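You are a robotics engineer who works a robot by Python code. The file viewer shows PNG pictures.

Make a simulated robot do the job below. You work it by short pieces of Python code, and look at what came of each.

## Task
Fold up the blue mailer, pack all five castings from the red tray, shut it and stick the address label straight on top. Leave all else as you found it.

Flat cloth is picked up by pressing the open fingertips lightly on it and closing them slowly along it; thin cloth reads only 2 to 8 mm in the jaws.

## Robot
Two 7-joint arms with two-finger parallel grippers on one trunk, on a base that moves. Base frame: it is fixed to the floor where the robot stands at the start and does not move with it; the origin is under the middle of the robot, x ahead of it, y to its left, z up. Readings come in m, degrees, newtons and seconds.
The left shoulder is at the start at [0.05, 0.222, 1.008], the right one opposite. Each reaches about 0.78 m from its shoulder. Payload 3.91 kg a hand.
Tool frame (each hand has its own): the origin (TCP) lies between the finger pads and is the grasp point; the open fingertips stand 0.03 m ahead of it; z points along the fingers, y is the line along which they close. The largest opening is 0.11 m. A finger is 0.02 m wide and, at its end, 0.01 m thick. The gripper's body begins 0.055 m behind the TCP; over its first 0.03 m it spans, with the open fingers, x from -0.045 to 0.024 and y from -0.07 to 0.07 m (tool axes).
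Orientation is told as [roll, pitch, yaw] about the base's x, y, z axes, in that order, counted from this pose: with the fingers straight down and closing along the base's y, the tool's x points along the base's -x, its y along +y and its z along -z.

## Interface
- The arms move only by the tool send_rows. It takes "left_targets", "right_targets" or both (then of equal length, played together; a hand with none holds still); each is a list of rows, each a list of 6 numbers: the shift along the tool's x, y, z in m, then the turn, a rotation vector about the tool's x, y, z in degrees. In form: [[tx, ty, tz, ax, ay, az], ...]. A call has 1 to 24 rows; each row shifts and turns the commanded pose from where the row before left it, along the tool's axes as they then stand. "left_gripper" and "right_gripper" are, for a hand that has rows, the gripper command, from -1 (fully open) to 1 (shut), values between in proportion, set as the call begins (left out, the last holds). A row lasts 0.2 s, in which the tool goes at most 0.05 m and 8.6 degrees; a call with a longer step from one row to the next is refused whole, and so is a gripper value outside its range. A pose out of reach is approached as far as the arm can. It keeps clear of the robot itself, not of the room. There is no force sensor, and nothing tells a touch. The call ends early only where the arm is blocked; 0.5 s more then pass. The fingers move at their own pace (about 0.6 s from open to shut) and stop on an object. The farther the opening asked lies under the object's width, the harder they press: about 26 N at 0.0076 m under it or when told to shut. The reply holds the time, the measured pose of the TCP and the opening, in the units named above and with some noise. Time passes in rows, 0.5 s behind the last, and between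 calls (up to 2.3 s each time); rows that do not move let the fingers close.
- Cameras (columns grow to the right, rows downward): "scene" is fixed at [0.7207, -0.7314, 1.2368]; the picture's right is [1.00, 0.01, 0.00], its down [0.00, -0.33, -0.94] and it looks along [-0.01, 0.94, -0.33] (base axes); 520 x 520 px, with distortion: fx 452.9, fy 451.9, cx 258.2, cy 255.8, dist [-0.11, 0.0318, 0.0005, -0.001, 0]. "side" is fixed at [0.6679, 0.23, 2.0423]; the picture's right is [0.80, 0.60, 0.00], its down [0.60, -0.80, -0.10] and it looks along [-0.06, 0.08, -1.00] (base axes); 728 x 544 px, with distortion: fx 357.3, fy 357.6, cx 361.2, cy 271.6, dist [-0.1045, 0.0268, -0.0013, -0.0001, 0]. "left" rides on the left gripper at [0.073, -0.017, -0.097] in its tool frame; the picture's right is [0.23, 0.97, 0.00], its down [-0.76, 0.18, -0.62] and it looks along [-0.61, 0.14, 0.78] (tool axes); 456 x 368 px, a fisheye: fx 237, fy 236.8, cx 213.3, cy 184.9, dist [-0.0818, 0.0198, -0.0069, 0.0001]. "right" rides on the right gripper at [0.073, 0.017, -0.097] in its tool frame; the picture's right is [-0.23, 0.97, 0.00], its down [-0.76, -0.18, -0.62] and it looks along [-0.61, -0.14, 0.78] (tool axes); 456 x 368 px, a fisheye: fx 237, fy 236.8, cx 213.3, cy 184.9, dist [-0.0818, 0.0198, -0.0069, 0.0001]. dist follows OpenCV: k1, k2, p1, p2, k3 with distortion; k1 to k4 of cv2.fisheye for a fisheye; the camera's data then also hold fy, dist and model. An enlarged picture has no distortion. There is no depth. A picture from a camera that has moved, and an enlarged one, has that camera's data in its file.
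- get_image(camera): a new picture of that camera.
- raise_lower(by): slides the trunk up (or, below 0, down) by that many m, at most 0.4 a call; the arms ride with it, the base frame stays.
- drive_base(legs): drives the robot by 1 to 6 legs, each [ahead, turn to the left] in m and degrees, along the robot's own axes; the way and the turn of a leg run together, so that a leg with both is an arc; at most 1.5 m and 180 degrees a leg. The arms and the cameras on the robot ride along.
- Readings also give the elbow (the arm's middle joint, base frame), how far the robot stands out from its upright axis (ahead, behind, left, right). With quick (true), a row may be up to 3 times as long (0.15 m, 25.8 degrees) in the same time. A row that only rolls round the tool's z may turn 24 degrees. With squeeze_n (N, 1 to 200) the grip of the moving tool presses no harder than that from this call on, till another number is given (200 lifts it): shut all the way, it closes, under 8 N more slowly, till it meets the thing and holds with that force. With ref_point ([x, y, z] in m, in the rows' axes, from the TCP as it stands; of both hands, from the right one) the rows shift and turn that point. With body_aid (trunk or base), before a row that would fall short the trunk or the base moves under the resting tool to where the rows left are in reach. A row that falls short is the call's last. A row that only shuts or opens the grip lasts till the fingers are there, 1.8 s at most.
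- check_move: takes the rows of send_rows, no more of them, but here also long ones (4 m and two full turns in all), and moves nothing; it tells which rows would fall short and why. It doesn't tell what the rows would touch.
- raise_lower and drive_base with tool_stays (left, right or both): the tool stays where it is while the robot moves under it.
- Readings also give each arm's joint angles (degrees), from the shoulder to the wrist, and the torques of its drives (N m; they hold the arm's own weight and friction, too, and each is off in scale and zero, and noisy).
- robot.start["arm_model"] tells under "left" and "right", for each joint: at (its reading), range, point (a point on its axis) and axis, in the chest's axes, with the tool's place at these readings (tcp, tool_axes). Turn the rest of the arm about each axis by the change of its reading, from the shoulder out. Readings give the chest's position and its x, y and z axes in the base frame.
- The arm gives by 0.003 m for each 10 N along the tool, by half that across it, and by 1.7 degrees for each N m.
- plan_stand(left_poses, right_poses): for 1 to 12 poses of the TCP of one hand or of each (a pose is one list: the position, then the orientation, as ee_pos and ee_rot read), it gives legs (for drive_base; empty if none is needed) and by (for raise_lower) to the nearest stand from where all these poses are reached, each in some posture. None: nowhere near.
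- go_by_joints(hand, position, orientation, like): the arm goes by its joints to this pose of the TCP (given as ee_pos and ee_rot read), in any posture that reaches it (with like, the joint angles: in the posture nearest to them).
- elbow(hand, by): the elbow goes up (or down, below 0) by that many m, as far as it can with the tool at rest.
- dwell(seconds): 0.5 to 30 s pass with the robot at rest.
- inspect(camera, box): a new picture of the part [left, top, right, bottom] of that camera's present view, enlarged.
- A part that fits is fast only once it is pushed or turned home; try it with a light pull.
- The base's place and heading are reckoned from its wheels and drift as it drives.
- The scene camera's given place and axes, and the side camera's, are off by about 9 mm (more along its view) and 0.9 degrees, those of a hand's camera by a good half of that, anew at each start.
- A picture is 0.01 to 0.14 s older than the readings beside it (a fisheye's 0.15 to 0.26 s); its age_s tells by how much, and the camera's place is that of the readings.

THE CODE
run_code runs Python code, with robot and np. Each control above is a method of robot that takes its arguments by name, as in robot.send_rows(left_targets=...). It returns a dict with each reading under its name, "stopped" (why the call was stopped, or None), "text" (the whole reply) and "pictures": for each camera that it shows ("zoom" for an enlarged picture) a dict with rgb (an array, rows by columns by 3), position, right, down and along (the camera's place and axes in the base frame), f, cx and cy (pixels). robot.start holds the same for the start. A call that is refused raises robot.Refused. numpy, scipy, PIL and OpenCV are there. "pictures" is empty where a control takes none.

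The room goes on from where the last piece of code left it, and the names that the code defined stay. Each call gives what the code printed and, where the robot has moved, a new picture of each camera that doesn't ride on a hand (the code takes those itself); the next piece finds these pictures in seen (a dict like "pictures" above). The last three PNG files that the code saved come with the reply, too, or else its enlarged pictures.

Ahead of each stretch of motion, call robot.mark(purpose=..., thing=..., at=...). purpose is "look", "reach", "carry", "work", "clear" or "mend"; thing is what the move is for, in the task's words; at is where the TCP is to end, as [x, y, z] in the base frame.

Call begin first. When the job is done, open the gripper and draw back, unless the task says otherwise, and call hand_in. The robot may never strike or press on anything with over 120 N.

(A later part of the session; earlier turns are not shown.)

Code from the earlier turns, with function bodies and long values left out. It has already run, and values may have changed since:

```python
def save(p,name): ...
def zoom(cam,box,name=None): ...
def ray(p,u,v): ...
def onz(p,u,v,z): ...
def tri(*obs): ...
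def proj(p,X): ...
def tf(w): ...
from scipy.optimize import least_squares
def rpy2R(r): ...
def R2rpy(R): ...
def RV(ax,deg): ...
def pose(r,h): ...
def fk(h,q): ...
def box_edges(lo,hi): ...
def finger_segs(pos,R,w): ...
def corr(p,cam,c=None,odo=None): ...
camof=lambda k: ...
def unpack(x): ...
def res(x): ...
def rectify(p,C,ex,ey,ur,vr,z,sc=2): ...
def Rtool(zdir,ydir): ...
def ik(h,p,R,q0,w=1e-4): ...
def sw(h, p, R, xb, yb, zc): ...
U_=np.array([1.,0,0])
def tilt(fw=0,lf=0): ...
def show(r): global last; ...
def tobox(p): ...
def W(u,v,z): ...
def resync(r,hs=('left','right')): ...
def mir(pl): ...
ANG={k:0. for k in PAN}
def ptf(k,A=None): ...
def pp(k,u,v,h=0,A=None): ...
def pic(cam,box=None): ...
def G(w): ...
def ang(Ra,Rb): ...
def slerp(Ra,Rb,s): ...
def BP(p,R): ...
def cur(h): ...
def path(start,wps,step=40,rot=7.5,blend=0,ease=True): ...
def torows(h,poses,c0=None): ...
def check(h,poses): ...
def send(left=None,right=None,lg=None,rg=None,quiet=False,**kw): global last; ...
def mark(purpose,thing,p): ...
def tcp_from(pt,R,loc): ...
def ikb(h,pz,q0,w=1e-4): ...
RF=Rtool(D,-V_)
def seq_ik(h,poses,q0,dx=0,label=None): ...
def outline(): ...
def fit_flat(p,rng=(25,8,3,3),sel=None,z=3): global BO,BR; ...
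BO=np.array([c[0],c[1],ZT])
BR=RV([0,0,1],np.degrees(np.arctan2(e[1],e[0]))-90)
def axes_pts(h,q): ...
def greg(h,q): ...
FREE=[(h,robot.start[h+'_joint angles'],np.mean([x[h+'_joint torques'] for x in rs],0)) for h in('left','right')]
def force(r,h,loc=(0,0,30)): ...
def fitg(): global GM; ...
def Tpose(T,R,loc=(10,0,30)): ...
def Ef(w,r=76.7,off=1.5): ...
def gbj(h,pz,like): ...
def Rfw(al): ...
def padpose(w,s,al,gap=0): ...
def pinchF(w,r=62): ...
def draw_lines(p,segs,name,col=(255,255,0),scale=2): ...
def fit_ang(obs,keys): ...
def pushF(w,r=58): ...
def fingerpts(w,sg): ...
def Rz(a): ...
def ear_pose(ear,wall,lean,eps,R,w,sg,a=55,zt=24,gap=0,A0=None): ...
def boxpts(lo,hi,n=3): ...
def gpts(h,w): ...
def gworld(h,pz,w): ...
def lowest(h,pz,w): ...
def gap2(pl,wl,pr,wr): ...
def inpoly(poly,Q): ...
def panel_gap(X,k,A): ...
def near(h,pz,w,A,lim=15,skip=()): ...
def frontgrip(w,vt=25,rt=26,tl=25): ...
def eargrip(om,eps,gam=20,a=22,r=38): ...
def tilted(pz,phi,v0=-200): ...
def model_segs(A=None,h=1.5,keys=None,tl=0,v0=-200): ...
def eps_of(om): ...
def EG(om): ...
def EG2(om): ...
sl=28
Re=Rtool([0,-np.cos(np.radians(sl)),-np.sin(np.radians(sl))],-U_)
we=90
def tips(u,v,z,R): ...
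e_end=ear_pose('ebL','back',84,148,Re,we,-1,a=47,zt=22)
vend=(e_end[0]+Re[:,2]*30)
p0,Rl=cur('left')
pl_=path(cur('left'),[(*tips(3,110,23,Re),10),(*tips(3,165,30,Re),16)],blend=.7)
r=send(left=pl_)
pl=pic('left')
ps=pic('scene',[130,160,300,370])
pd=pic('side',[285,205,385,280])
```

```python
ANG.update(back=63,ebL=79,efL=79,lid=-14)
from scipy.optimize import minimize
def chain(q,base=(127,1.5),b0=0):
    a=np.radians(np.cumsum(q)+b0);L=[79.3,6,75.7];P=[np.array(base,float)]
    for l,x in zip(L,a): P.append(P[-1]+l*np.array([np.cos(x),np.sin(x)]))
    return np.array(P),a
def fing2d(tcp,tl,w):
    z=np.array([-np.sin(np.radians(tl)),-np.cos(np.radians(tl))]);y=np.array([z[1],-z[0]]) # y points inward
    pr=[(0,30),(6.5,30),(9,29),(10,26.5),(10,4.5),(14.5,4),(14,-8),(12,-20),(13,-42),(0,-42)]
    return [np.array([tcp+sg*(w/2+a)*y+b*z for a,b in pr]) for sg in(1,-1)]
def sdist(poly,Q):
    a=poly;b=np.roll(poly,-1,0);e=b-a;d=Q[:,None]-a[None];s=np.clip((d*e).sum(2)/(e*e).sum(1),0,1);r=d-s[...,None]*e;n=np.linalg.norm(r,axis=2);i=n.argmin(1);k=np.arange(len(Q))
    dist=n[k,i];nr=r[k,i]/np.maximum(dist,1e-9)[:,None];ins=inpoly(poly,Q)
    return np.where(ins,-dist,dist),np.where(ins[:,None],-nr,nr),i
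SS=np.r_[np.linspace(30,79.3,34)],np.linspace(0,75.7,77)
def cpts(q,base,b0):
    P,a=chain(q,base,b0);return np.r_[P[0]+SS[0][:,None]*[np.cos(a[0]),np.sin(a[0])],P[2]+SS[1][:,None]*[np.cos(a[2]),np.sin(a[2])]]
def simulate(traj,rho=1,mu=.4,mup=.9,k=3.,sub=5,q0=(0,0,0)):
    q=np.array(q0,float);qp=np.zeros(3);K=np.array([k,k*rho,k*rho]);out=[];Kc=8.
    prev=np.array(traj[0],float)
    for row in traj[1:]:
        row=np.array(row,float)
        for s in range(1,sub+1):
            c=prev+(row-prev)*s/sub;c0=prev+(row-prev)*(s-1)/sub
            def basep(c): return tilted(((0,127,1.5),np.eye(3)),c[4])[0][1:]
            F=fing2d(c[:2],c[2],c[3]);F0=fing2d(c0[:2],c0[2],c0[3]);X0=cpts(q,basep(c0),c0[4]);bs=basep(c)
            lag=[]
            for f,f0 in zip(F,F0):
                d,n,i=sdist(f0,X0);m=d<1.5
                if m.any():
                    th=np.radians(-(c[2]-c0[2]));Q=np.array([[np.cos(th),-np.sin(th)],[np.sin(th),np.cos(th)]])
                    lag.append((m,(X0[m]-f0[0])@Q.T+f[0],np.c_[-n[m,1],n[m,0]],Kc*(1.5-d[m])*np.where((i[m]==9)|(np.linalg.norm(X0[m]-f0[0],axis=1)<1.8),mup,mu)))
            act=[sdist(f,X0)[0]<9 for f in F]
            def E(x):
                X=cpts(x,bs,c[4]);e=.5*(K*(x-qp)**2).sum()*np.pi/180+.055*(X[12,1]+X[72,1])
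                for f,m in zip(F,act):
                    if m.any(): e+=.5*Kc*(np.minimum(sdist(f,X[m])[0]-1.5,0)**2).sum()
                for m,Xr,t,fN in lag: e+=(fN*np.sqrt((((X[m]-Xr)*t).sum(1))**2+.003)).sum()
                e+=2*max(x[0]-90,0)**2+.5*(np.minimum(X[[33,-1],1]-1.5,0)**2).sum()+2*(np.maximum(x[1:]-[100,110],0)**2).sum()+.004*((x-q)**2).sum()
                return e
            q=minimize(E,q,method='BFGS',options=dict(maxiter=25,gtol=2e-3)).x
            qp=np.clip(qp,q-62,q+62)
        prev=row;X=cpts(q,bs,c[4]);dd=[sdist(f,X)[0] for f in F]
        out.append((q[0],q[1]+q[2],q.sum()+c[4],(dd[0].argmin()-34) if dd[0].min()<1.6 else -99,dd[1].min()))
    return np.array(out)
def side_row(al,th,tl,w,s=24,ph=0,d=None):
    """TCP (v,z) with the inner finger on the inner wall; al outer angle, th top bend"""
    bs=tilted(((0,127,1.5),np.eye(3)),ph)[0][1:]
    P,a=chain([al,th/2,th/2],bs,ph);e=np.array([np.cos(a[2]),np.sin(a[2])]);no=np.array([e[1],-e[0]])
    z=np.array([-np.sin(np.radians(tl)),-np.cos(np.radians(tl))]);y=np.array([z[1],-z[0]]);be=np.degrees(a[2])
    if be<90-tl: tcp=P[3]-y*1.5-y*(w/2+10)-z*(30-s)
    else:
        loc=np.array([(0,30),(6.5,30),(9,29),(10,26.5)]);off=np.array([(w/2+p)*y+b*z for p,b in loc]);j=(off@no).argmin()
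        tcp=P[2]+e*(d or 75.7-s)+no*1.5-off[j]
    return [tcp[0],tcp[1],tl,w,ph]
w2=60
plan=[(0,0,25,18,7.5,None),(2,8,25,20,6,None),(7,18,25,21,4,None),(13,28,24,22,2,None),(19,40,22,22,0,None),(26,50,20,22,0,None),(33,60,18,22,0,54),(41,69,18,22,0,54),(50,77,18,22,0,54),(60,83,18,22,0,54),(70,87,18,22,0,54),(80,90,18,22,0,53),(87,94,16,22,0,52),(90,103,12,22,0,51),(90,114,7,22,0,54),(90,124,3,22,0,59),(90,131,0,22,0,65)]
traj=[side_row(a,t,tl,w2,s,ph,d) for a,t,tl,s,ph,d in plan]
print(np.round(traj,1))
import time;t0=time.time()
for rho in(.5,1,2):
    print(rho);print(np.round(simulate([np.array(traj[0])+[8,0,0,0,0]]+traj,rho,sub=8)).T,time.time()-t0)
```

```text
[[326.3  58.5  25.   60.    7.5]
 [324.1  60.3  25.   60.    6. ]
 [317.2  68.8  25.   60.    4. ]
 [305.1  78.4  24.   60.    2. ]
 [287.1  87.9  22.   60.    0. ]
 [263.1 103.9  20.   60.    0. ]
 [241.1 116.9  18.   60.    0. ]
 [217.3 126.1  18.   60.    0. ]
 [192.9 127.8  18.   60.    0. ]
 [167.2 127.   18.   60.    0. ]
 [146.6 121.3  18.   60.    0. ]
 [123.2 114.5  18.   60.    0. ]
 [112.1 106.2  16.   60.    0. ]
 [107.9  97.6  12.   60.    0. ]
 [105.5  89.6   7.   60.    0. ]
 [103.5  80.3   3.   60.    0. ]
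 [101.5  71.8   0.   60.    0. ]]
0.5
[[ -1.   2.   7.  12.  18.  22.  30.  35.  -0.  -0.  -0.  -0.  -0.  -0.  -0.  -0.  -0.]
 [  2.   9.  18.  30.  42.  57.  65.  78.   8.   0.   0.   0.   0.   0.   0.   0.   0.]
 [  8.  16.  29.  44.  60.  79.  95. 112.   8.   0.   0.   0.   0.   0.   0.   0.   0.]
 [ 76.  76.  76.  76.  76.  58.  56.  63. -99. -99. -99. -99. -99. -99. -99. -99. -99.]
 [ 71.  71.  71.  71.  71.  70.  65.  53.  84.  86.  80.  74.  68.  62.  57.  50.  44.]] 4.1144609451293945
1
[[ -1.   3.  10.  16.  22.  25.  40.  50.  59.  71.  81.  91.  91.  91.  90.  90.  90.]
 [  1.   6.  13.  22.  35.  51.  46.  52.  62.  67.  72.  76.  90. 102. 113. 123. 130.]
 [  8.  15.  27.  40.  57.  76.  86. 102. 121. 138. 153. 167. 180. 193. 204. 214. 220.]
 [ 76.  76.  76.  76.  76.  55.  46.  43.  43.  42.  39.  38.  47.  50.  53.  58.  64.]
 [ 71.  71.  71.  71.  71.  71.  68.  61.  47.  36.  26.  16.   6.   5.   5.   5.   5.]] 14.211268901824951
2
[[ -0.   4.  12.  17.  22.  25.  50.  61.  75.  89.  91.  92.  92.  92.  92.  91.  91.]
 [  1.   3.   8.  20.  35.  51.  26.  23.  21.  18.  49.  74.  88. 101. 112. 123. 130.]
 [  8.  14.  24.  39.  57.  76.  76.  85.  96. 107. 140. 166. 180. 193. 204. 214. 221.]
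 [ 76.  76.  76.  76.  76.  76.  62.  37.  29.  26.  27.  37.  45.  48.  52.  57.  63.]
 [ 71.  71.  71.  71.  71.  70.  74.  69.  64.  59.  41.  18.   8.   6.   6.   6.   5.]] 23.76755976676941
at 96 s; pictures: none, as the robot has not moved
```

```python
w2=60
plan=[(0,0,25,18,7.5,None),(2,8,25,20,6,None),(7,18,25,21,4,None),(13,28,25,22,2,None),(19,40,25,23,0,None),(29,46,26,0,0,46),(41,44,27,0,0,35),(54,40,28,0,0,27),(67,37,29,0,0,23),(79,37,30,0,0,23),(89,40,31,0,0,26),(90,53,33,0,0,33),(90,68,33,0,0,42),(90,83,27,0,0,54),(90,97,20,0,0,54),(90,110,13,0,0,56),(90,122,6,0,0,62),(90,131,0,0,0,69)]
traj=[side_row(a,t,tl,w2,s,ph,d) for a,t,tl,s,ph,d in plan]
print(np.round(traj,1))
for rho in(.5,1,2):
    print(rho);print(np.round(simulate([np.array(traj[0])+[8,0,0,0,0]]+traj,rho,sub=8)).T)
```

```text
[[326.3  58.5  25.   60.    7.5]
 [324.1  60.3  25.   60.    6. ]
 [317.2  68.8  25.   60.    4. ]
 [305.   77.7  25.   60.    2. ]
 [286.2  84.8  25.   60.    0. ]
 [261.   95.   26.   60.    0. ]
 [242.  101.7  27.   60.    0. ]
 [222.9 105.8  28.   60.    0. ]
 [202.5 109.6  29.   60.    0. ]
 [180.9 112.2  30.   60.    0. ]
 [158.  114.5  31.   60.    0. ]
 [145.8 112.5  33.   60.    0. ]
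 [126.8 111.7  33.   60.    0. ]
 [110.  106.5  27.   60.    0. ]
 [107.2  97.6  20.   60.    0. ]
 [104.9  89.   13.   60.    0. ]
 [101.3  78.8   6.   60.    0. ]
 [ 98.5  69.2   0.   60.    0. ]]
0.5
[[ -1.   2.   7.  12.  17.  21.  26.  33.  33.  -0.  -0.  -0.  -0.  -0.  -0.  -0.  -0.  -0.]
 [  2.   9.  18.  30.  43.  62.  73.  81.  96.   0.   0.   0.   0.   0.   0.   0.   0.   0.]
 [  8.  16.  29.  44.  60.  82.  99. 114. 128.   0.   0.   0.   0.   0.   0.   0.   0.   0.]
 [ 76.  76.  76.  76.  76.  55.  52.  52.  66. -99. -99. -99. -99. -99. -99. -99. -99. -99.]
 [ 71.  71.  71.  71.  71.  67.  57.  43.  27.  66.  68.  65.  66.  67.  60.  55.  49.  43.]]
1
[[ -1.   3.  10.  16.  20.  30.  42.  50.  60.  72.  89.  90.  91.  94.  93.  91.  90.  90.]
 [  1.   6.  13.  22.  37.  45.  42.  50.  57.  56.  41.  52.  66.  78.  94. 109. 121. 130.]
 [  8.  15.  27.  40.  58.  74.  83. 100. 117. 128. 129. 142. 157. 171. 187. 200. 212. 220.]
 [ 76.  76.  76.  76.  76.  69.  37.  30.  30.  27.  27.  33.  41.  49.  50.  55.  61.  68.]
 [ 71.  71.  71.  71.  71.  70.  66.  57.  48.  41.  39.  28.   9.   0.   1.   1.   1.   2.]]
2
[[ -0.   4.  12.  18.  21.  41.  48.  60.  72.  85.  91.  91.  92.  94.  93.  92.  91.  91.]
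 [  1.   3.   8.  20.  37.  22.  24.  18.  16.  14.  33.  49.  64.  77.  94. 108. 121. 130.]
 [  8.  14.  24.  39.  57.  63.  72.  78.  88.  98. 124. 140. 156. 171. 187. 200. 212. 221.]
 [ 76.  76.  76.  76.  76.  60.  56.  26.  21.  20.  27.  32.  40.  48.  50.  54.  60.  67.]
 [ 71.  71.  71.  71.  71.  76.  71.  68.  63.  58.  42.  29.  11.   1.   1.   2.   2.   2.]]
at 96 s; pictures: none, as the robot has not moved
```

```python
uS=-15
def SL(row,du=0,dv=0,dz=0): return (np.array([uS+du,row[0]+dv,row[1]+dz]),RV(U_,-row[2])@RF)
pre=SL(traj[0],dv=16,dz=0)
p0,Rl=cur('left')
pl_=path((p0,Rl),[(p0+[-3,45,45],slerp(Rl,pre[1],.28)),((-12,315,92),slerp(Rl,pre[1],.7)),pre],step=28,rot=8,blend=1)
def FG(w,ph=0,press=0):
    f=frontgrip(w);f=tilted((f[0]+[-1,-1,0],f[1]),ph);return (f[0]-[0,0,press],f[1])
n=len(pl_);pr_=[cur('right')]*(n-8)+[FG(84,0,3),FG(82,.6),FG(80,2),FG(79,3.6),FG(78,5.2),FG(78,6.6),FG(78,7.3),FG(78,7.5)]
print(n,[ (lowest('left',z,w2)['fing'],int((z[0]+z[1]@[0,35,30])[1])) for z in pl_]);check('left',pl_);check('right',pr_)
mark('reach','left side wall of the blue mailer',SL(traj[0])[0])
r=send(left=pl_,right=pr_,lg=G(w2));FREE.append(('left',r['left_joint angles'],r['left_joint torques']));fitg()
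ANG['front']=79
pl=pic('left');draw_lines(pl,model_segs(tl=7.5),'b.png')
ps=pic('scene',[100,160,310,370]);draw_lines(ps,model_segs(tl=7.5),'a.png')
pd=pic('side',[280,170,420,275]);draw_lines(pd,model_segs(tl=7.5),'c.png',scale=1)
```

```text
14 [(23, 167), (30, 175), (40, 186), (48, 197), (51, 209), (50, 223), (48, 236), (47, 250), (46, 264), (40, 274), (32, 282), (23, 290), (17, 295), (15, 297)]
check left every row is in reach
check right every row is in reach
l err mm [ 0.3  0.1 -0.8] deg [-0.2 -0.1 -0. ] box [-14.7 342.4  57.7] w 0.0603 q [79.5, 74.9, -78.1, 121.5, -79.3, 70.9, 60.0] tq [7.47, 2.94, 7.9, -0.05, 0.23, -0.51, 0.03] elb [-169.  667.  216.]
r err mm [ 0.7 -0.9  0.6] deg [-0.3  0.1  0.2] box [-92.7   1.6  81.3] w 0.0029 q [86.2, 56.8, -84.0, 116.9, -74.2, 63.1, -51.1] tq [9.64, 0.38, 6.05, -0.17, 0.48, -0.75, -0.03] elb [-348. -284.  223.]
clock: 100.1 | left joints allow a turn about the tool's z of: [230.0, -110.0] | right joints allow a turn about the tool's z of: [230.0, -120.0] | robot x, y, heading: [0.0483, 0.1403, 24.7] | chest position: [0.0451, 0.1395, 1.0106] | stopped: None
at 100 s; pictures: scene, side, b.png, a.png, c.png
```

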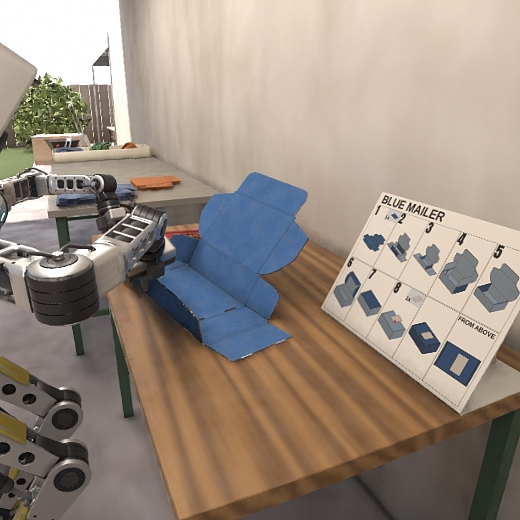

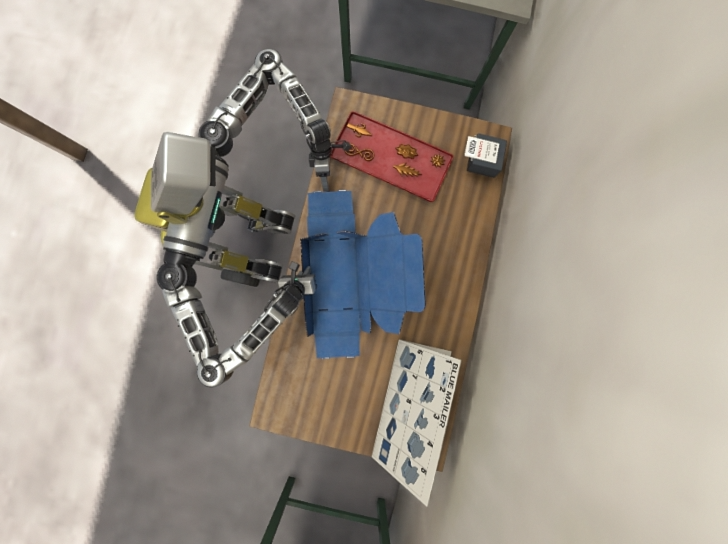

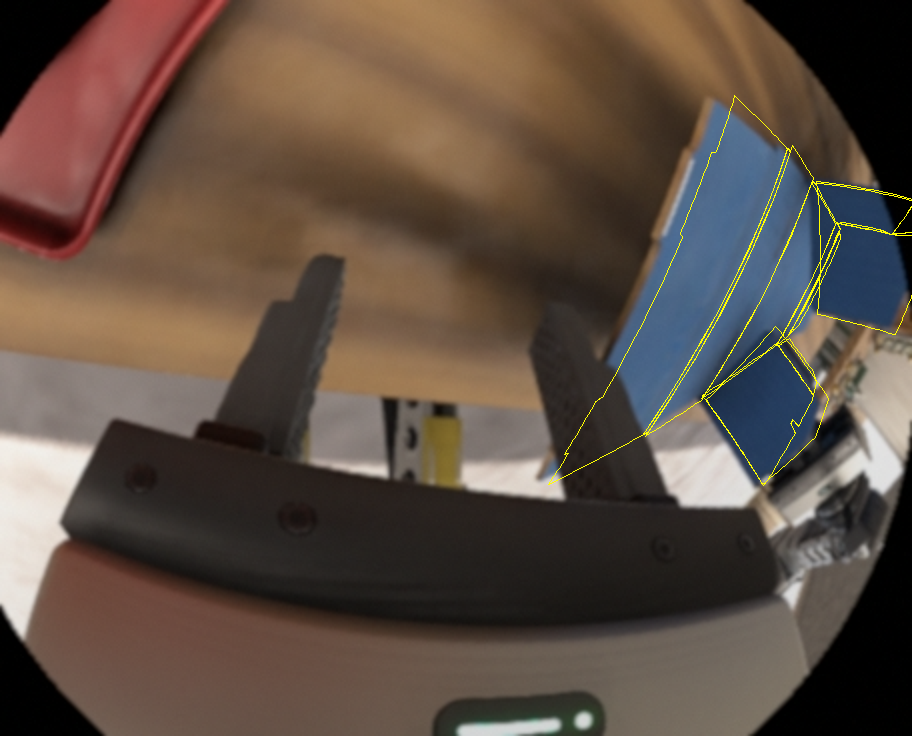

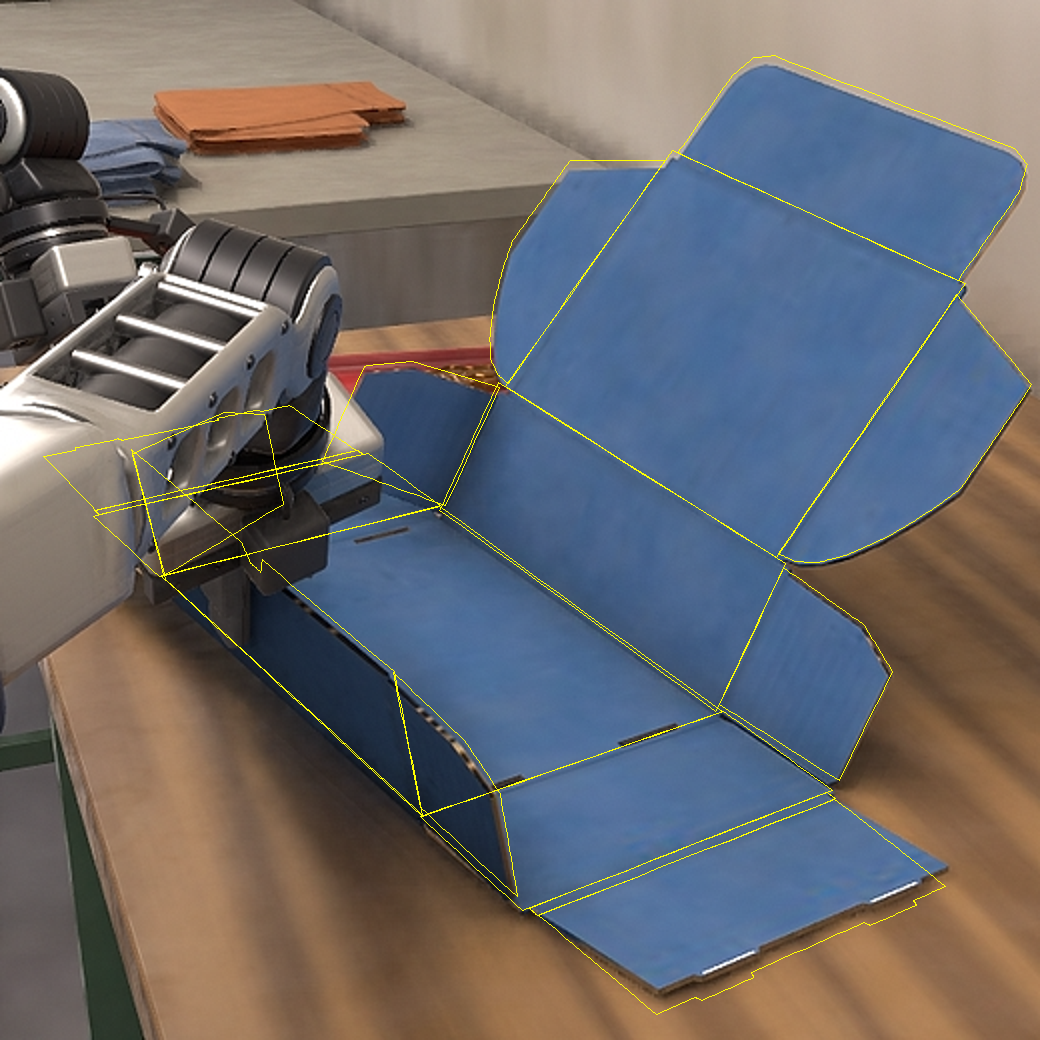

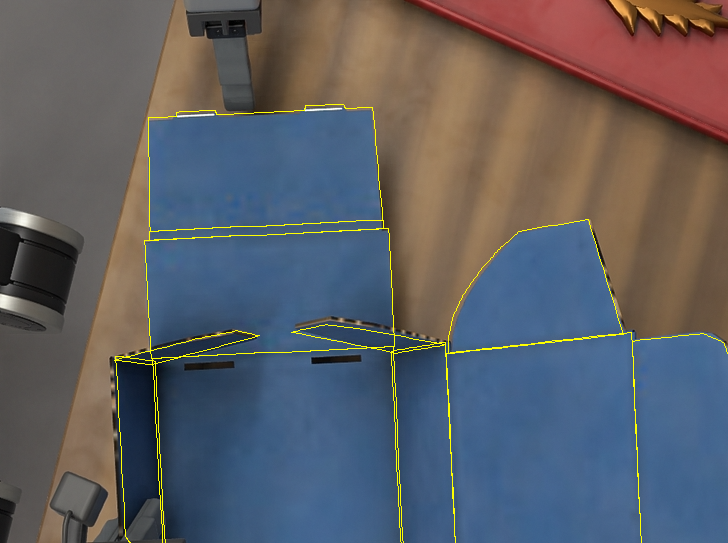

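```python
X,e=tri((pl,714/2,99/2),(pd,372,110));print(tobox(X),e,tilted((pp('inL',75.5,288,1.5),np.eye(3)),7.5)[0])
dzs=[-7,-7,-6,-4,-2,-1,0]
pl_=[SL(traj[0],dv=9,dz=-5),SL(traj[0],dv=1,dz=-7)]+[SL(traj[i],dz=dzs[i],dv=-1) for i in range(1,7)]
pr_=[FG(78,7.5),FG(78,7.5),FG(78,6),FG(79,4),FG(80,2),FG(81,0),FG(82,0,4),FG(82,0,8)]
print([lowest('left',z,w2)['fing'] for z in pl_])
mark('work','left side wall of the blue mailer',SL(traj[-1])[0])
r=send(left=pl_,right=pr_);print(force(r,'left',(0,35,30)),force(r,'right',(0,0,0)))
ANG.update(front=82,outL=41,topL=22,inL=22)
pl=pic('left');draw_lines(pl,model_segs(),'b.png')
ps=pic('scene',[100,160,310,370]);draw_lines(ps,model_segs(),'a.png')
pd=pic('side',[280,170,420,275]);draw_lines(pd,model_segs(),'c.png',scale=1)
```

```text
[ 73.3123 283.3397  60.6229] 0.0014905194547620798 [ 75.5    283.4335  66.6711]
[10, 8, 10, 19, 30, 39, 50, 58]
l err mm [ 0.4 -0.4  0.7] deg [-0.  -0.   0.1] box [-14.6 240.6 102.4] w 0.06 q [87.7, 56.1, -78.2, 117.3, -80.4, 73.1, 76.6] tq [8.86, 1.42, 8.61, -1.38, -0.2, -1.19, 0.04] elb [-99. 600. 224.]
r err mm [ 0.8 -0.8  8.4] deg [ 0.6 -0.3 -0.3] box [-88.9  10.5  54.6] w 0.0029 q [87.1, 51.2, -87.1, 115.0, -79.6, 67.3, -45.6] tq [4.9, -1.27, 1.59, 0.13, -0.43, -0.39, -0.15] elb [-319. -273.  216.]
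clock: 102.3 | left joints allow a turn about the tool's z of: [250.0, -90.0] | right joints allow a turn about the tool's z of: [220.0, -120.0] | robot x, y, heading: [0.0482, 0.1403, 24.7] | chest position: [0.0433, 0.14, 1.008] | stopped: None
(array([-2.4,  2.5, -0.2]), array([ 1.9 , -1.6 , -0.84,  0.28, -0.14,  0.16,  0.01])) (array([-5. , -5.5, 18.5]), array([-0.2 , -0.53,  0.5 , -0.22, -0.02,  0.07,  0.16]))
at 102 s; pictures: scene, side, b.png, a.png, c.png
```

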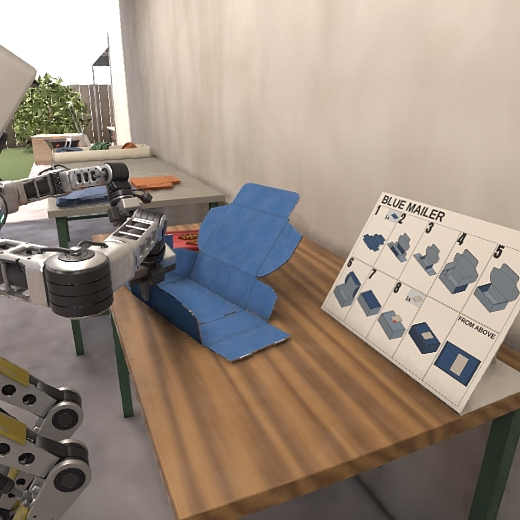

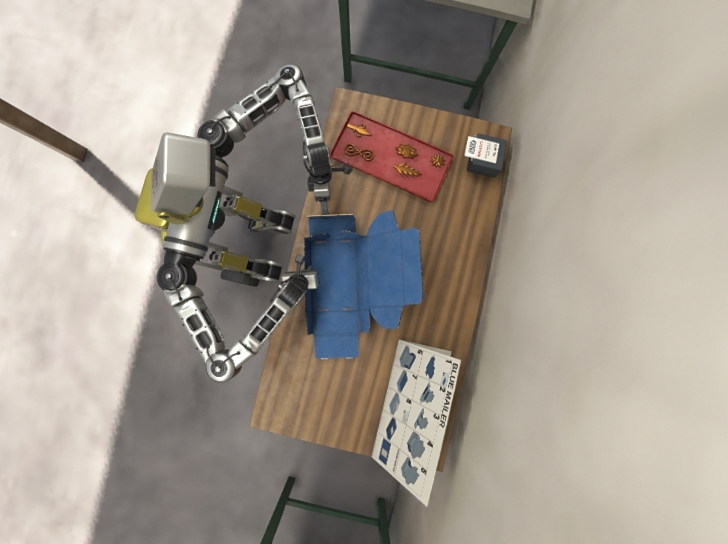

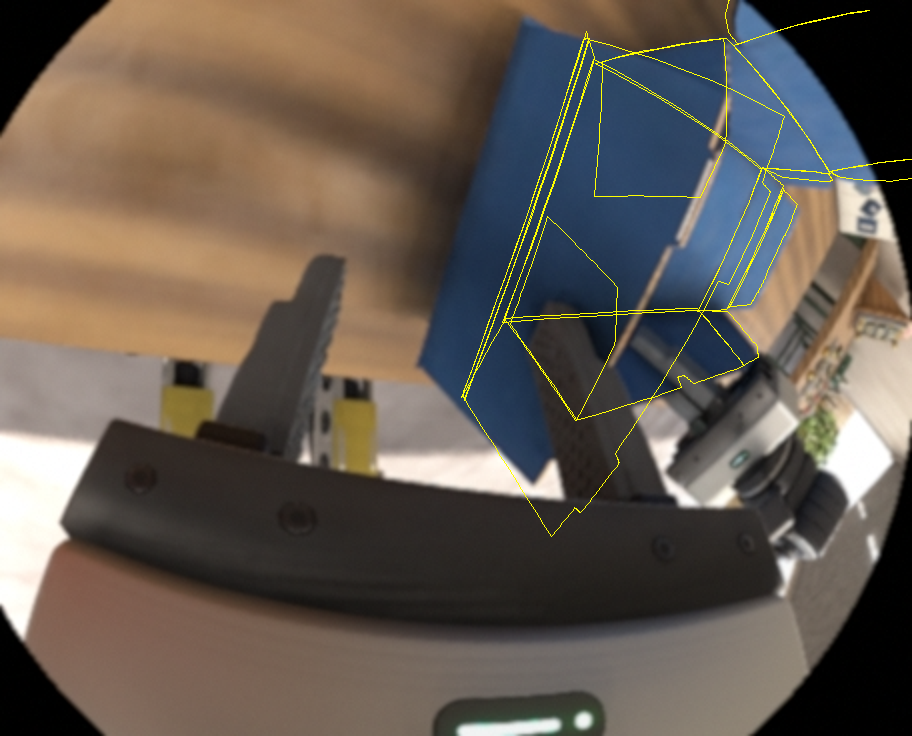

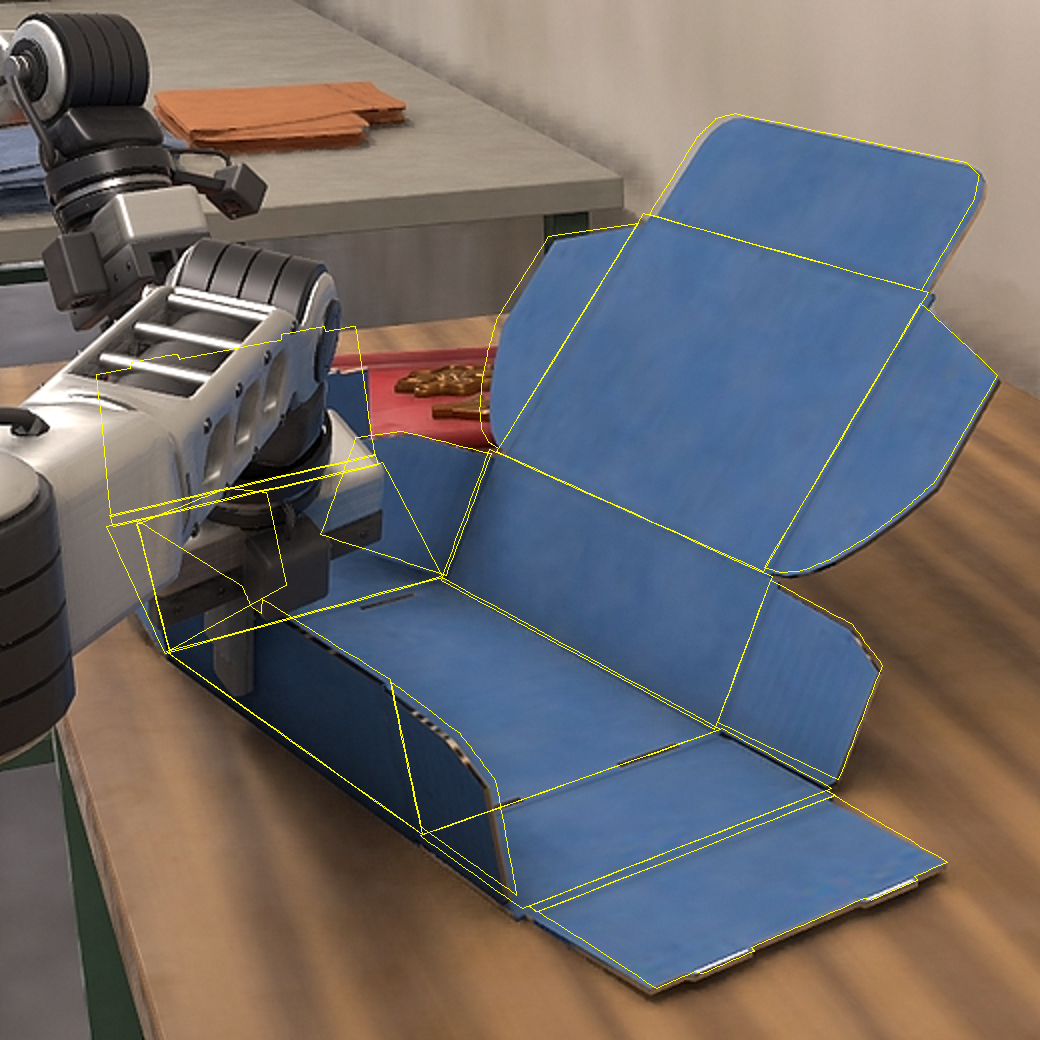

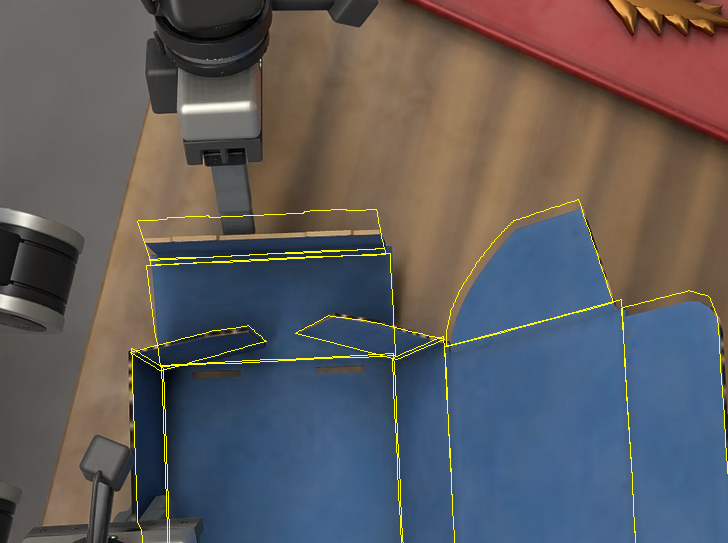

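```python
def fit_all(obs,keys,pose_=True,tl=0,v0=-200):
    global BO,BR
    B0,Rb=BO.copy(),BR.copy()
    def f(x):
        A=dict(ANG);A.update(zip(keys,x[3:]));o=B0+Rb@[x[0],x[1],0]/1000;R=Rb@Rz(x[2]);res=[]
        for p,k,u,v,h,a,b in obs:
            X=o+R@tilted((pp(k,u,v,h,A),np.eye(3)),tl,v0)[0]/1000
            res+=list((proj(p,X)[0]-[a,b])/p['f']*np.linalg.norm(X-p['position'])*1000)
        return np.r_[res,x[:3]*(.05 if pose_ else 100),(x[3:]-[ANG[k] for k in keys])*.02]
    s=least_squares(f,np.r_[0,0,0,[ANG[k] for k in keys]]);x=s.x
    ANG.update(zip(keys,map(float,x[3:])));BO=B0+Rb@[x[0],x[1],0]/1000;BR=Rb@Rz(x[2])
    print('shift',np.round(x[:3],1),{k:round(ANG[k],1) for k in keys},'res mm',np.round(s.fun[:2*len(obs)],1))
ANG.update(outL=25,topL=37,inL=37)
fit_all([(pl,'inL',78.5,212.3,-1.5,526/2,17/2),(pl,'inL',-78.5,212.3,-1.5,418/2,364/2),(pl,'inL',-75.5,288,-1.5,536/2,484/2),(ps,'inL',75.5,288,0,369/2,369/2),(pd,'inL',75.5,288,0,381,231),(pd,'inL',-75.5,288,0,145,241),
(pd,'base',-43.3,121.3,1.5,216,374),(pd,'base',43.3,121.3,1.5,340,370),(ps,'inR',-75.5,-288,1.5,654/2,990/2),(ps,'inR',75.5,-288,1.5,947/2,866/2)],['outL','topL','inL'])
print(cur('left')[0],cur('right')[0])
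R_,t_2=ptf('inL');tip=cur('left')[0]+cur('left')[1]@[0,38,28];print('finger tip in inner wall frame',R_.T@(tip-t_2)-[0,212.3,0])
zoom('left',[190,0,400,250],'a.png');
```

```text
shift [-0.1 -2.9 -0.5] {'outL': 21.7, 'topL': 66.6, 'inL': 10.5} res mm [-0.7  0.5  0.4  1.4 -1.3 -0.3 -0.5 -0.8 -0.3  0.9  0.5  0.4  1.2 -0.1  1.1 -0.7 -0.1  1.1  0.4  0.5]
[-17.0873 243.7548 101.7412] [-89.7197  13.3812  46.1716]
finger tip in inner wall frame [-16.6683  57.1366  -5.0644]
at 102 s; pictures: a.png
```

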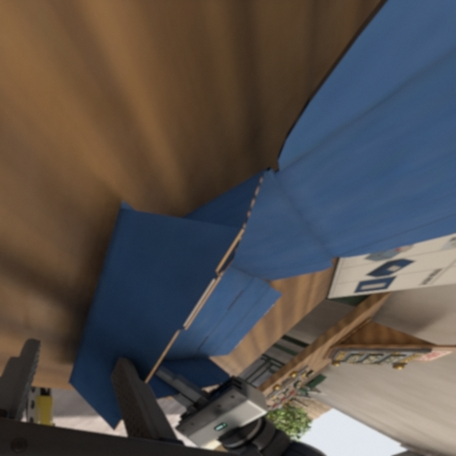

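```python
c0=cur('left')[0];start=[c0[1],c0[2],27,60,0]
def outer_row(al,tl,w,r=72):
    a=np.radians(al);e=np.array([np.cos(a),np.sin(a)]);no=np.array([e[1],-e[0]])
    z=np.array([-np.sin(np.radians(tl)),-np.cos(np.radians(tl))]);y=np.array([z[1],-z[0]])
    loc=np.array([(0,30),(6.5,30),(9,29),(10,26.5)]);off=np.array([(w/2+p)*y+b*z for p,b in loc]);j=(off@no).argmin()
    t=np.array([127,1.5])+e*r+no*1.5-off[j];return [t[0],t[1],tl,w,0]
def tiprow(v,z_,tl,w):
    z=np.array([-np.sin(np.radians(tl)),-np.cos(np.radians(tl))]);y=np.array([z[1],-z[0]])
    t=np.array([v,z_])-((w/2+9)*y+29*z);return [t[0],t[1],tl,w,0]
def backed(depth,tl,w,gap=0):
    """outer pad's tip on the outer wall's face, depth below the top"""
    z=np.array([-np.sin(np.radians(tl)),-np.cos(np.radians(tl))]);y=np.array([z[1],-z[0]])
    t=np.array([128.5+gap,82-depth])-(-(w/2)*y+30*z);return [t[0],t[1],tl,w,0]
T2=[start,tiprow(199,80,28,60),tiprow(198,70,29,60),tiprow(191,64,30,60),tiprow(178,70,31,60),tiprow(164,78,32,60),tiprow(150,85,33,60),tiprow(136,90,35,60),tiprow(124,93,37,60),tiprow(112,96,39,60),tiprow(98,99,41,60),tiprow(85,100,43,60),backed(24,44,60),backed(25,38,60),backed(26,31,60),backed(28,24,60),backed(31,17,60),backed(35,10,60),backed(40,4,60),backed(45,0,60)]
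print(np.round(T2,1).T)
for rho,mu in((.45,.4),(.7,.5),(.3,.35)):
    print(rho,mu);print(np.round(simulate([start]+T2,rho,mu=mu,sub=8,q0=(22,38.5,38.5))).T)
```

```text
[[243.8 247.  246.2 239.3 226.4 212.4 198.5 184.6 172.6 160.6 146.5 133.3 127.8 123.3 118.2 113.3 108.6 104.2 100.7  98.5]
 [101.7  87.3  76.5  69.6  74.8  81.9  88.1  91.4  92.7  94.   95.3  94.6 100.4  99.1  97.2  93.6  88.5  81.8  74.   67. ]
 [ 27.   28.   29.   30.   31.   32.   33.   35.   37.   39.   41.   43.   44.   38.   31.   24.   17.   10.    4.    0. ]
 [ 60.   60.   60.   60.   60.   60.   60.   60.   60.   60.   60.   60.   60.   60.   60.   60.   60.   60.   60.   60. ]
 [  0.    0.    0.    0.    0.    0.    0.    0.    0.    0.    0.    0.    0.    0.    0.    0.    0.    0.    0.    0. ]]
0.45 0.4
[[ 22.  12.  10.   7.  15.  25.  23.  17.  17.  28.  33.  38.  39.  40.  42.  45.  46.  47.  49.  50.]
 [ 77.  88.  94. 105. 110. 111. 116.  69.  85.  97. 100. 119. 119. 120. 120. 121. 124. 128. 133. 140.]
 [ 99. 100. 103. 112. 124. 136. 139.  86. 101. 125. 133. 157. 158. 160. 162. 166. 170. 175. 181. 190.]
 [ 58.  57.  52.  51.  51.  50.  66. -99. -99. -99. -99. -99. -99. -99. -99. -99. -99. -99. -99. -99.]
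 [ 57.  55.  52.  43.  32.  22.  10.  -5.  -5.  -5.  -5.  -5.  -5.  -5.  -5.  -5.  -5.  -5.  -5.  -5.]]
0.7 0.5
[[ 22.  19.  12.  10.  18.  29.  40.  50.  59.  67.  77.  87.  90.  90.  90.  90.  90.  90.  90.  90.]
 [ 76.  80.  91. 103. 108. 109. 108. 106. 104.  99.  91.  83.  71.  80.  89.  98. 108. 118. 126. 132.]
 [ 99.  99. 103. 113. 126. 138. 147. 156. 163. 167. 169. 170. 161. 170. 179. 189. 198. 208. 216. 222.]
 [ 57.  49.  47.  47.  46.  44.  37.  37.  37.  37.  38.  38.  40.  42.  45.  49.  53.  59.  65.  70.]
 [ 57.  56.  52.  43.  33.  26.  20.  19.  19.  16.  11.   5.   2.   2.   2.   2.   2.   2.   1.   1.]]
0.3 0.35
[[ 20.   9.   5.   2.  10.  13.  10.  15.  16.   8.   5.   4.  -0.  -0.  -0.  -0.  -0.  -0.  -0.  -0.]
 [ 80.  91.  98. 108. 112. 117.  78. 108. 125. 134. 143. 149.  24.  24.  24.  24.  24.  24.  24.  24.]
 [ 99. 100. 103. 110. 122. 130.  88. 123. 141. 142. 147. 153.  24.  24.  24.  24.  24.  24.  24.  24.]
 [ 61.  61.  58.  57.  57.  66. -99. -99. -99. -99. -99. -99. -99. -99. -99. -99. -99. -99. -99. -99.]
 [ 56.  55.  52.  45.  32.  22.   0.   1.   1.   1.   1.   1.  55.  55.  55.  54.  52.  49.  45.  41.]]
at 102 s; pictures: none, as the robot has not moved
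```

```python
w3=36
T2=[tiprow(208,84,30,w3),tiprow(219,75,34,w3),tiprow(220,63,38,w3),tiprow(213,54,41,w3),tiprow(202,50,42,w3),tiprow(190,49,42,w3),outer_row(48,42,w3,72),outer_row(60,42,w3,73),outer_row(72,42,w3,75),outer_row(83,43,w3,78),tiprow(128,87,45,w3),tiprow(120,93,48,w3),tiprow(110,97,50,w3),backed(16,50,w3),backed(18,43,w3),backed(20,35,w3),backed(22,27,w3),backed(25,19,w3),backed(30,11,w3),backed(37,4,w3),backed(45,0,w3)]
print(np.round(T2,1).T)
for rho,mu in((.45,.4),(.7,.5),(.33,.35)):
    print(rho,mu);print(np.round(simulate([start,start]+T2,rho,mu=mu,sub=8,q0=(22,38.5,38.5))).T)
```

```text
[[245.9 257.6 259.1 252.4 241.5 229.5 214.8 203.3 191.1 177.5 167.6 159.6 149.6 139.9 135.8 131.  126.1 121.2 116.6 112.6 110.5]
 [ 95.6  83.9  69.2  58.2  53.5  52.5  55.   64.9  75.9  81.5  88.4  92.3  95.   99.1  98.2  96.9  94.9  91.2  84.9  76.2  67. ]
 [ 30.   34.   38.   41.   42.   42.   42.   42.   42.   43.   45.   48.   50.   50.   43.   35.   27.   19.   11.    4.    0. ]
 [ 36.   36.   36.   36.   36.   36.   36.   36.   36.   36.   36.   36.   36.   36.   36.   36.   36.   36.   36.   36.   36. ]
 [  0.    0.    0.    0.    0.    0.    0.    0.    0.    0.    0.    0.    0.    0.    0.    0.    0.    0.    0.    0.    0. ]]
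0.45 0.4
[[ 22.  15.  12.  16.  23.  32.  38.  48.  60.  72.  83.  89.  91.  91.  90.  90.  90.  90.  90.  90.  90.  90.]
 [ 77.  76.  68.  57.  46.  28.  23.  19.   0.  -1.  -0.  10.  39.  63.  68.  83.  97. 109. 120. 131. 141. 148.]
 [ 99.  91.  80.  73.  68.  59.  62.  67.  60.  71.  82.  99. 130. 154. 159. 173. 187. 199. 210. 221. 231. 238.]
 [ 58.  58.  54.  40.  22.   6.   0.   9.  -5.  -4.  -2.   0.   4.   8.  19.  20.  23.  26.  31.  37.  44.  52.]
 [ 57.  40.  42.  43.  44.  46.  47.  47.  46.  42.  37.  32.  23.  12.   2.   2.   2.   2.   1.   1.   1.   1.]]
0.7 0.5
[[ 22.  17.  21.  23.  26.  32.  39.  48.  60.  72.  83.  90.  91.  92.  91.  91.  91.  90.  90.  90.  90.  90.]
 [ 76.  73.  51.  40.  35.  27.  23.  19.   0.  -1.  -0.   6.  34.  56.  66.  81.  96. 108. 120. 131. 141. 148.]
 [ 99.  90.  73.  63.  60.  59.  62.  67.  60.  71.  82.  96. 125. 149. 157. 172. 187. 199. 210. 221. 231. 238.]
 [ 57.  55.  45.  57.  43.  29.  19.   9.  -5.  -4.  -2.   0.   4.   6.  18.  19.  22.  26.  30.  37.  44.  52.]
 [ 57.  40.  44.  46.  46.  46.  47.  47.  46.  42.  37.  32.  24.  14.   3.   3.   2.   2.   2.   1.   1.   1.]]
0.33 0.35
[[ 21.  13.   9.   8.   8.   8.  10.   8.   9.   9.   4.   5.   7.   7.  -0.  -0.  -0.  -0.  -0.  -0.  -0.  -0.]
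 [ 78.  78.  73.  71.  79.  96. 114. 128. 129. 129. 135. 137. 139. 142.  18.  17.  17.  17.  17.  17.  17.  17.]
 [ 99.  91.  82.  79.  87. 104. 124. 136. 138. 138. 139. 142. 146. 149.  17.  17.  17.  17.  17.  17.  17.  17.]
 [ 59.  60.  58.  48.  38.  33.  30.  43.  57.  67. -99. -99. -99. -99. -99. -99. -99. -99. -99. -99. -99. -99.]
 [ 57.  39.  41.  41.  36.  26.  16.   3.   2.   1.   1.   1.   1.   1.  62.  61.  60.  59.  57.  53.  48.  41.]]
at 102 s; pictures: none, as the robot has not moved
```

```python
T3=[tiprow(209,84,30,w3),tiprow(223,74,33,w3),tiprow(229,61,36,w3),tiprow(224,51,38,w3),tiprow(213,47,39,w3),tiprow(201,46,40,w3),tiprow(189,47,41,w3),outer_row(48,42,w3,72),outer_row(56,42,w3,72)]
for rho,mu in((.45,.45),(.33,.35)): print(np.round(simulate([start,start]+T3,rho,mu=mu,sub=8,q0=(22,38.5,38.5))).T)
pl_=[SL(t) for t in T3];print([lowest('left',z,w3)['fing'] for z in pl_]);check('left',pl_)
r=send(left=pl_,lg=G(w3));print(force(r,'left',(0,23,30)),force(r,'right',(0,0,0)))
ANG.update(outL=56,topL=5,inL=5)
pl=pic('left');draw_lines(pl,model_segs(),'b.png')
ps=pic('scene',[100,160,310,370]);draw_lines(ps,model_segs(),'a.png')
pd=pic('side',[280,170,420,275]);draw_lines(pd,model_segs(),'c.png',scale=1)
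```

```text
[[22. 15. 12. 11. 14. 22. 31. 38. 48. 56.]
 [77. 75. 64. 55. 49. 40. 31. 25. 19.  6.]
 [99. 90. 76. 66. 63. 62. 61. 63. 67. 62.]
 [58. 58. 56. 47. 33. 40.  3. 16.  9. -6.]
 [57. 40. 44. 46. 46. 46. 47. 47. 47. 46.]]
[[21. 13.  9. 10. 13. 19. 31. 38. 48. 56.]
 [78. 77. 69. 58. 52. 52. 31. 25. 19.  6.]
 [99. 90. 78. 68. 65. 71. 62. 63. 67. 62.]
 [59. 60. 60. 49. 34. 19.  3. -1.  9. -6.]
 [57. 40. 43. 45. 45. 44. 47. 47. 47. 46.]]
[57, 44, 29, 18, 13, 11, 12, 15, 22]
check left every row is in reach
l err mm [-1.7  1.3 -0.4] deg [0.1 0.2 0.1] box [-16.7 208.4  60.9] w 0.0362 q [75.8, 57.1, -78.0, 117.7, -83.8, 53.5, 70.8] tq [9.11, -0.18, 8.15, 1.79, 0.38, -1.4, 0.05] elb [-112.  606.  187.]
r err mm [ 0.8 -0.8  8.3] deg [ 0.6 -0.3 -0.3] box [-88.9  12.6  54.5] w 0.0029 q [87.1, 51.2, -87.0, 115.0, -79.6, 67.3, -45.6] tq [5.18, -1.72, 1.69, 0.03, -0.34, -0.33, -0.2] elb [-318. -272.  214.]
clock: 104.4 | left joints allow a turn about the tool's z of: [240.0, -100.0] | robot x, y, heading: [0.0482, 0.1403, 24.7] | chest position: [0.0433, 0.1402, 1.0079] | stopped: None
(array([ 0.2,  4.6, -0.1]), array([ 1.32, -0.95, -0.38, -0.31, -0.06,  0.13, -0.1 ])) (array([-4.5, -5.6, 18. ]), array([-0.37, -0.12,  0.52,  0.03, -0.02,  0.03,  0.21]))
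at 104 s; pictures: scene, side, b.png, a.png, c.png
```

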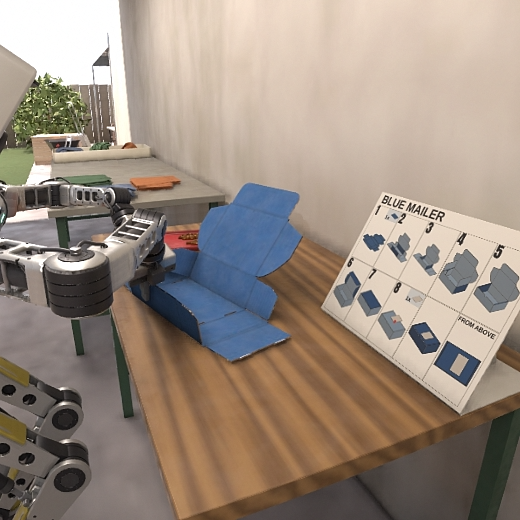

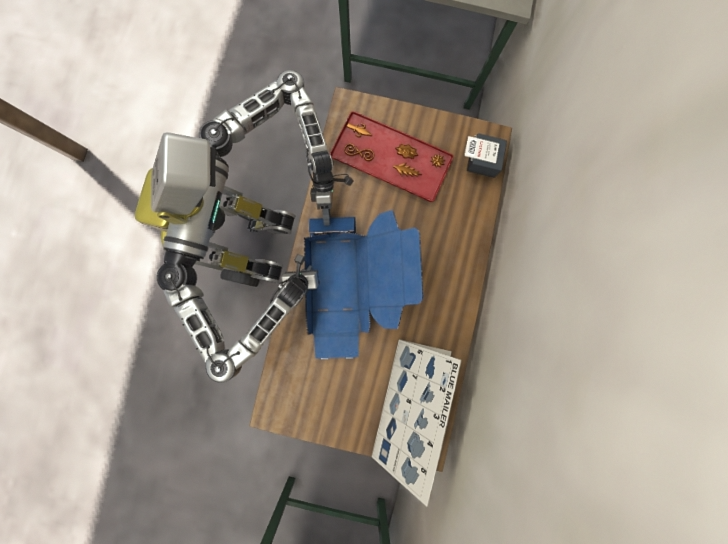

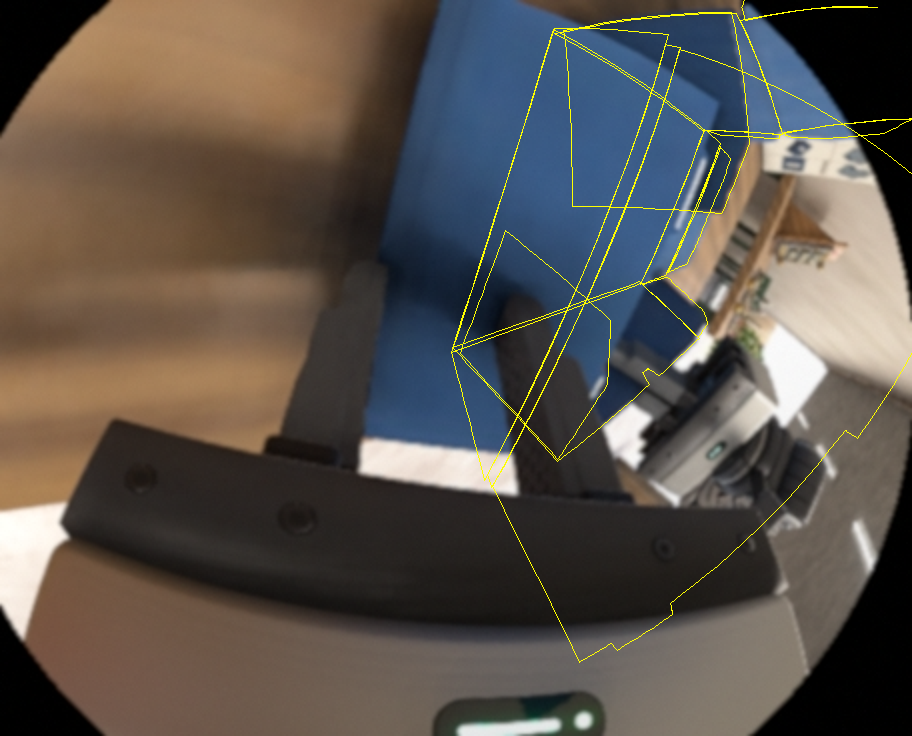

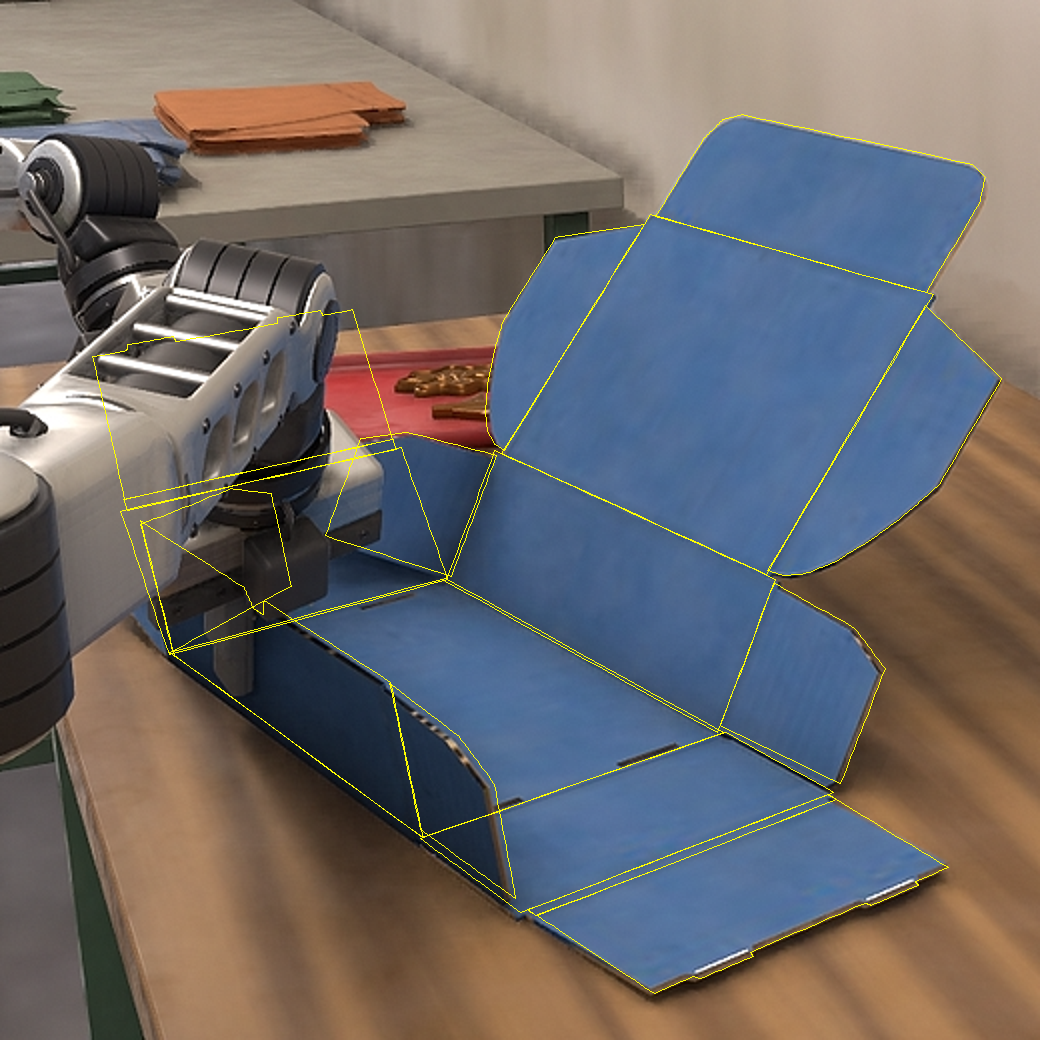

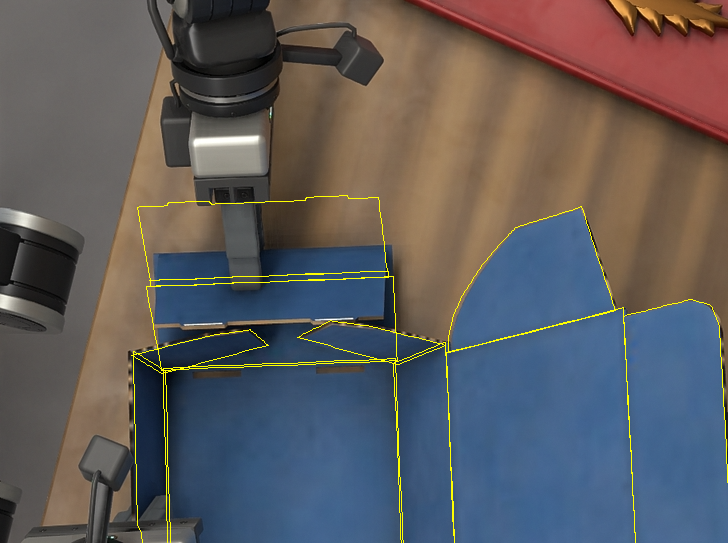

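```python
ANG.update(outL=15,topL=62,inL=62)
fit_all([(pl,'inL',75.5,288,-1.5,719/2,104/2),(pd,'inL',75.5,288,-1.5,384,315),(pd,'inL',-75.5,288,-1.5,153,325),(pd,'outL',82.3,207.8,0,391,246),(pd,'topL',-79,209,-1.5,155,254),
(pd,'base',-43.3,121.3,1.5,216,374),(ps,'inR',-75.5,-288,1.5,654/2,990/2),(ps,'inR',75.5,-288,1.5,947/2,866/2)],['outL','topL','inL'])
R_,t_2=ptf('inL')
for loc in ([0,26,28],[0,-18,30]):
    tip=cur('left')[0]+cur('left')[1]@loc;print(tip,'in inner wall frame',R_.T@(tip-t_2)-[0,212.3,0])
print(chain([ANG['outL'],ANG['topL'],ANG['inL']])[0])
p=pic('left',[130,0,400,260]);draw_lines(p,model_segs(),'a.png');save(p,'b.png')
```

```text
shift [-0.9 -0.7  0.1] {'outL': 18.0, 'topL': 79.2, 'inL': 45.3} res mm [ 0.8 -0.9 -1.1  0.3  0.   0.1 -0.5 -1.7  0.8 -0.9 -0.   0.8  0.2  1.6  0.6  0.8]
[-13.631  169.7216  57.8989] in inner wall frame [-13.631   41.0886  -1.1581]
[-13.5526 201.0816  26.9709] in inner wall frame [-13.5526  -2.6122   4.3406]
[[127.       1.5   ]
 [202.403   26.0534]
 [201.6456  32.0054]
 [141.5333  78.0163]]
at 104 s; pictures: a.png, b.png
```

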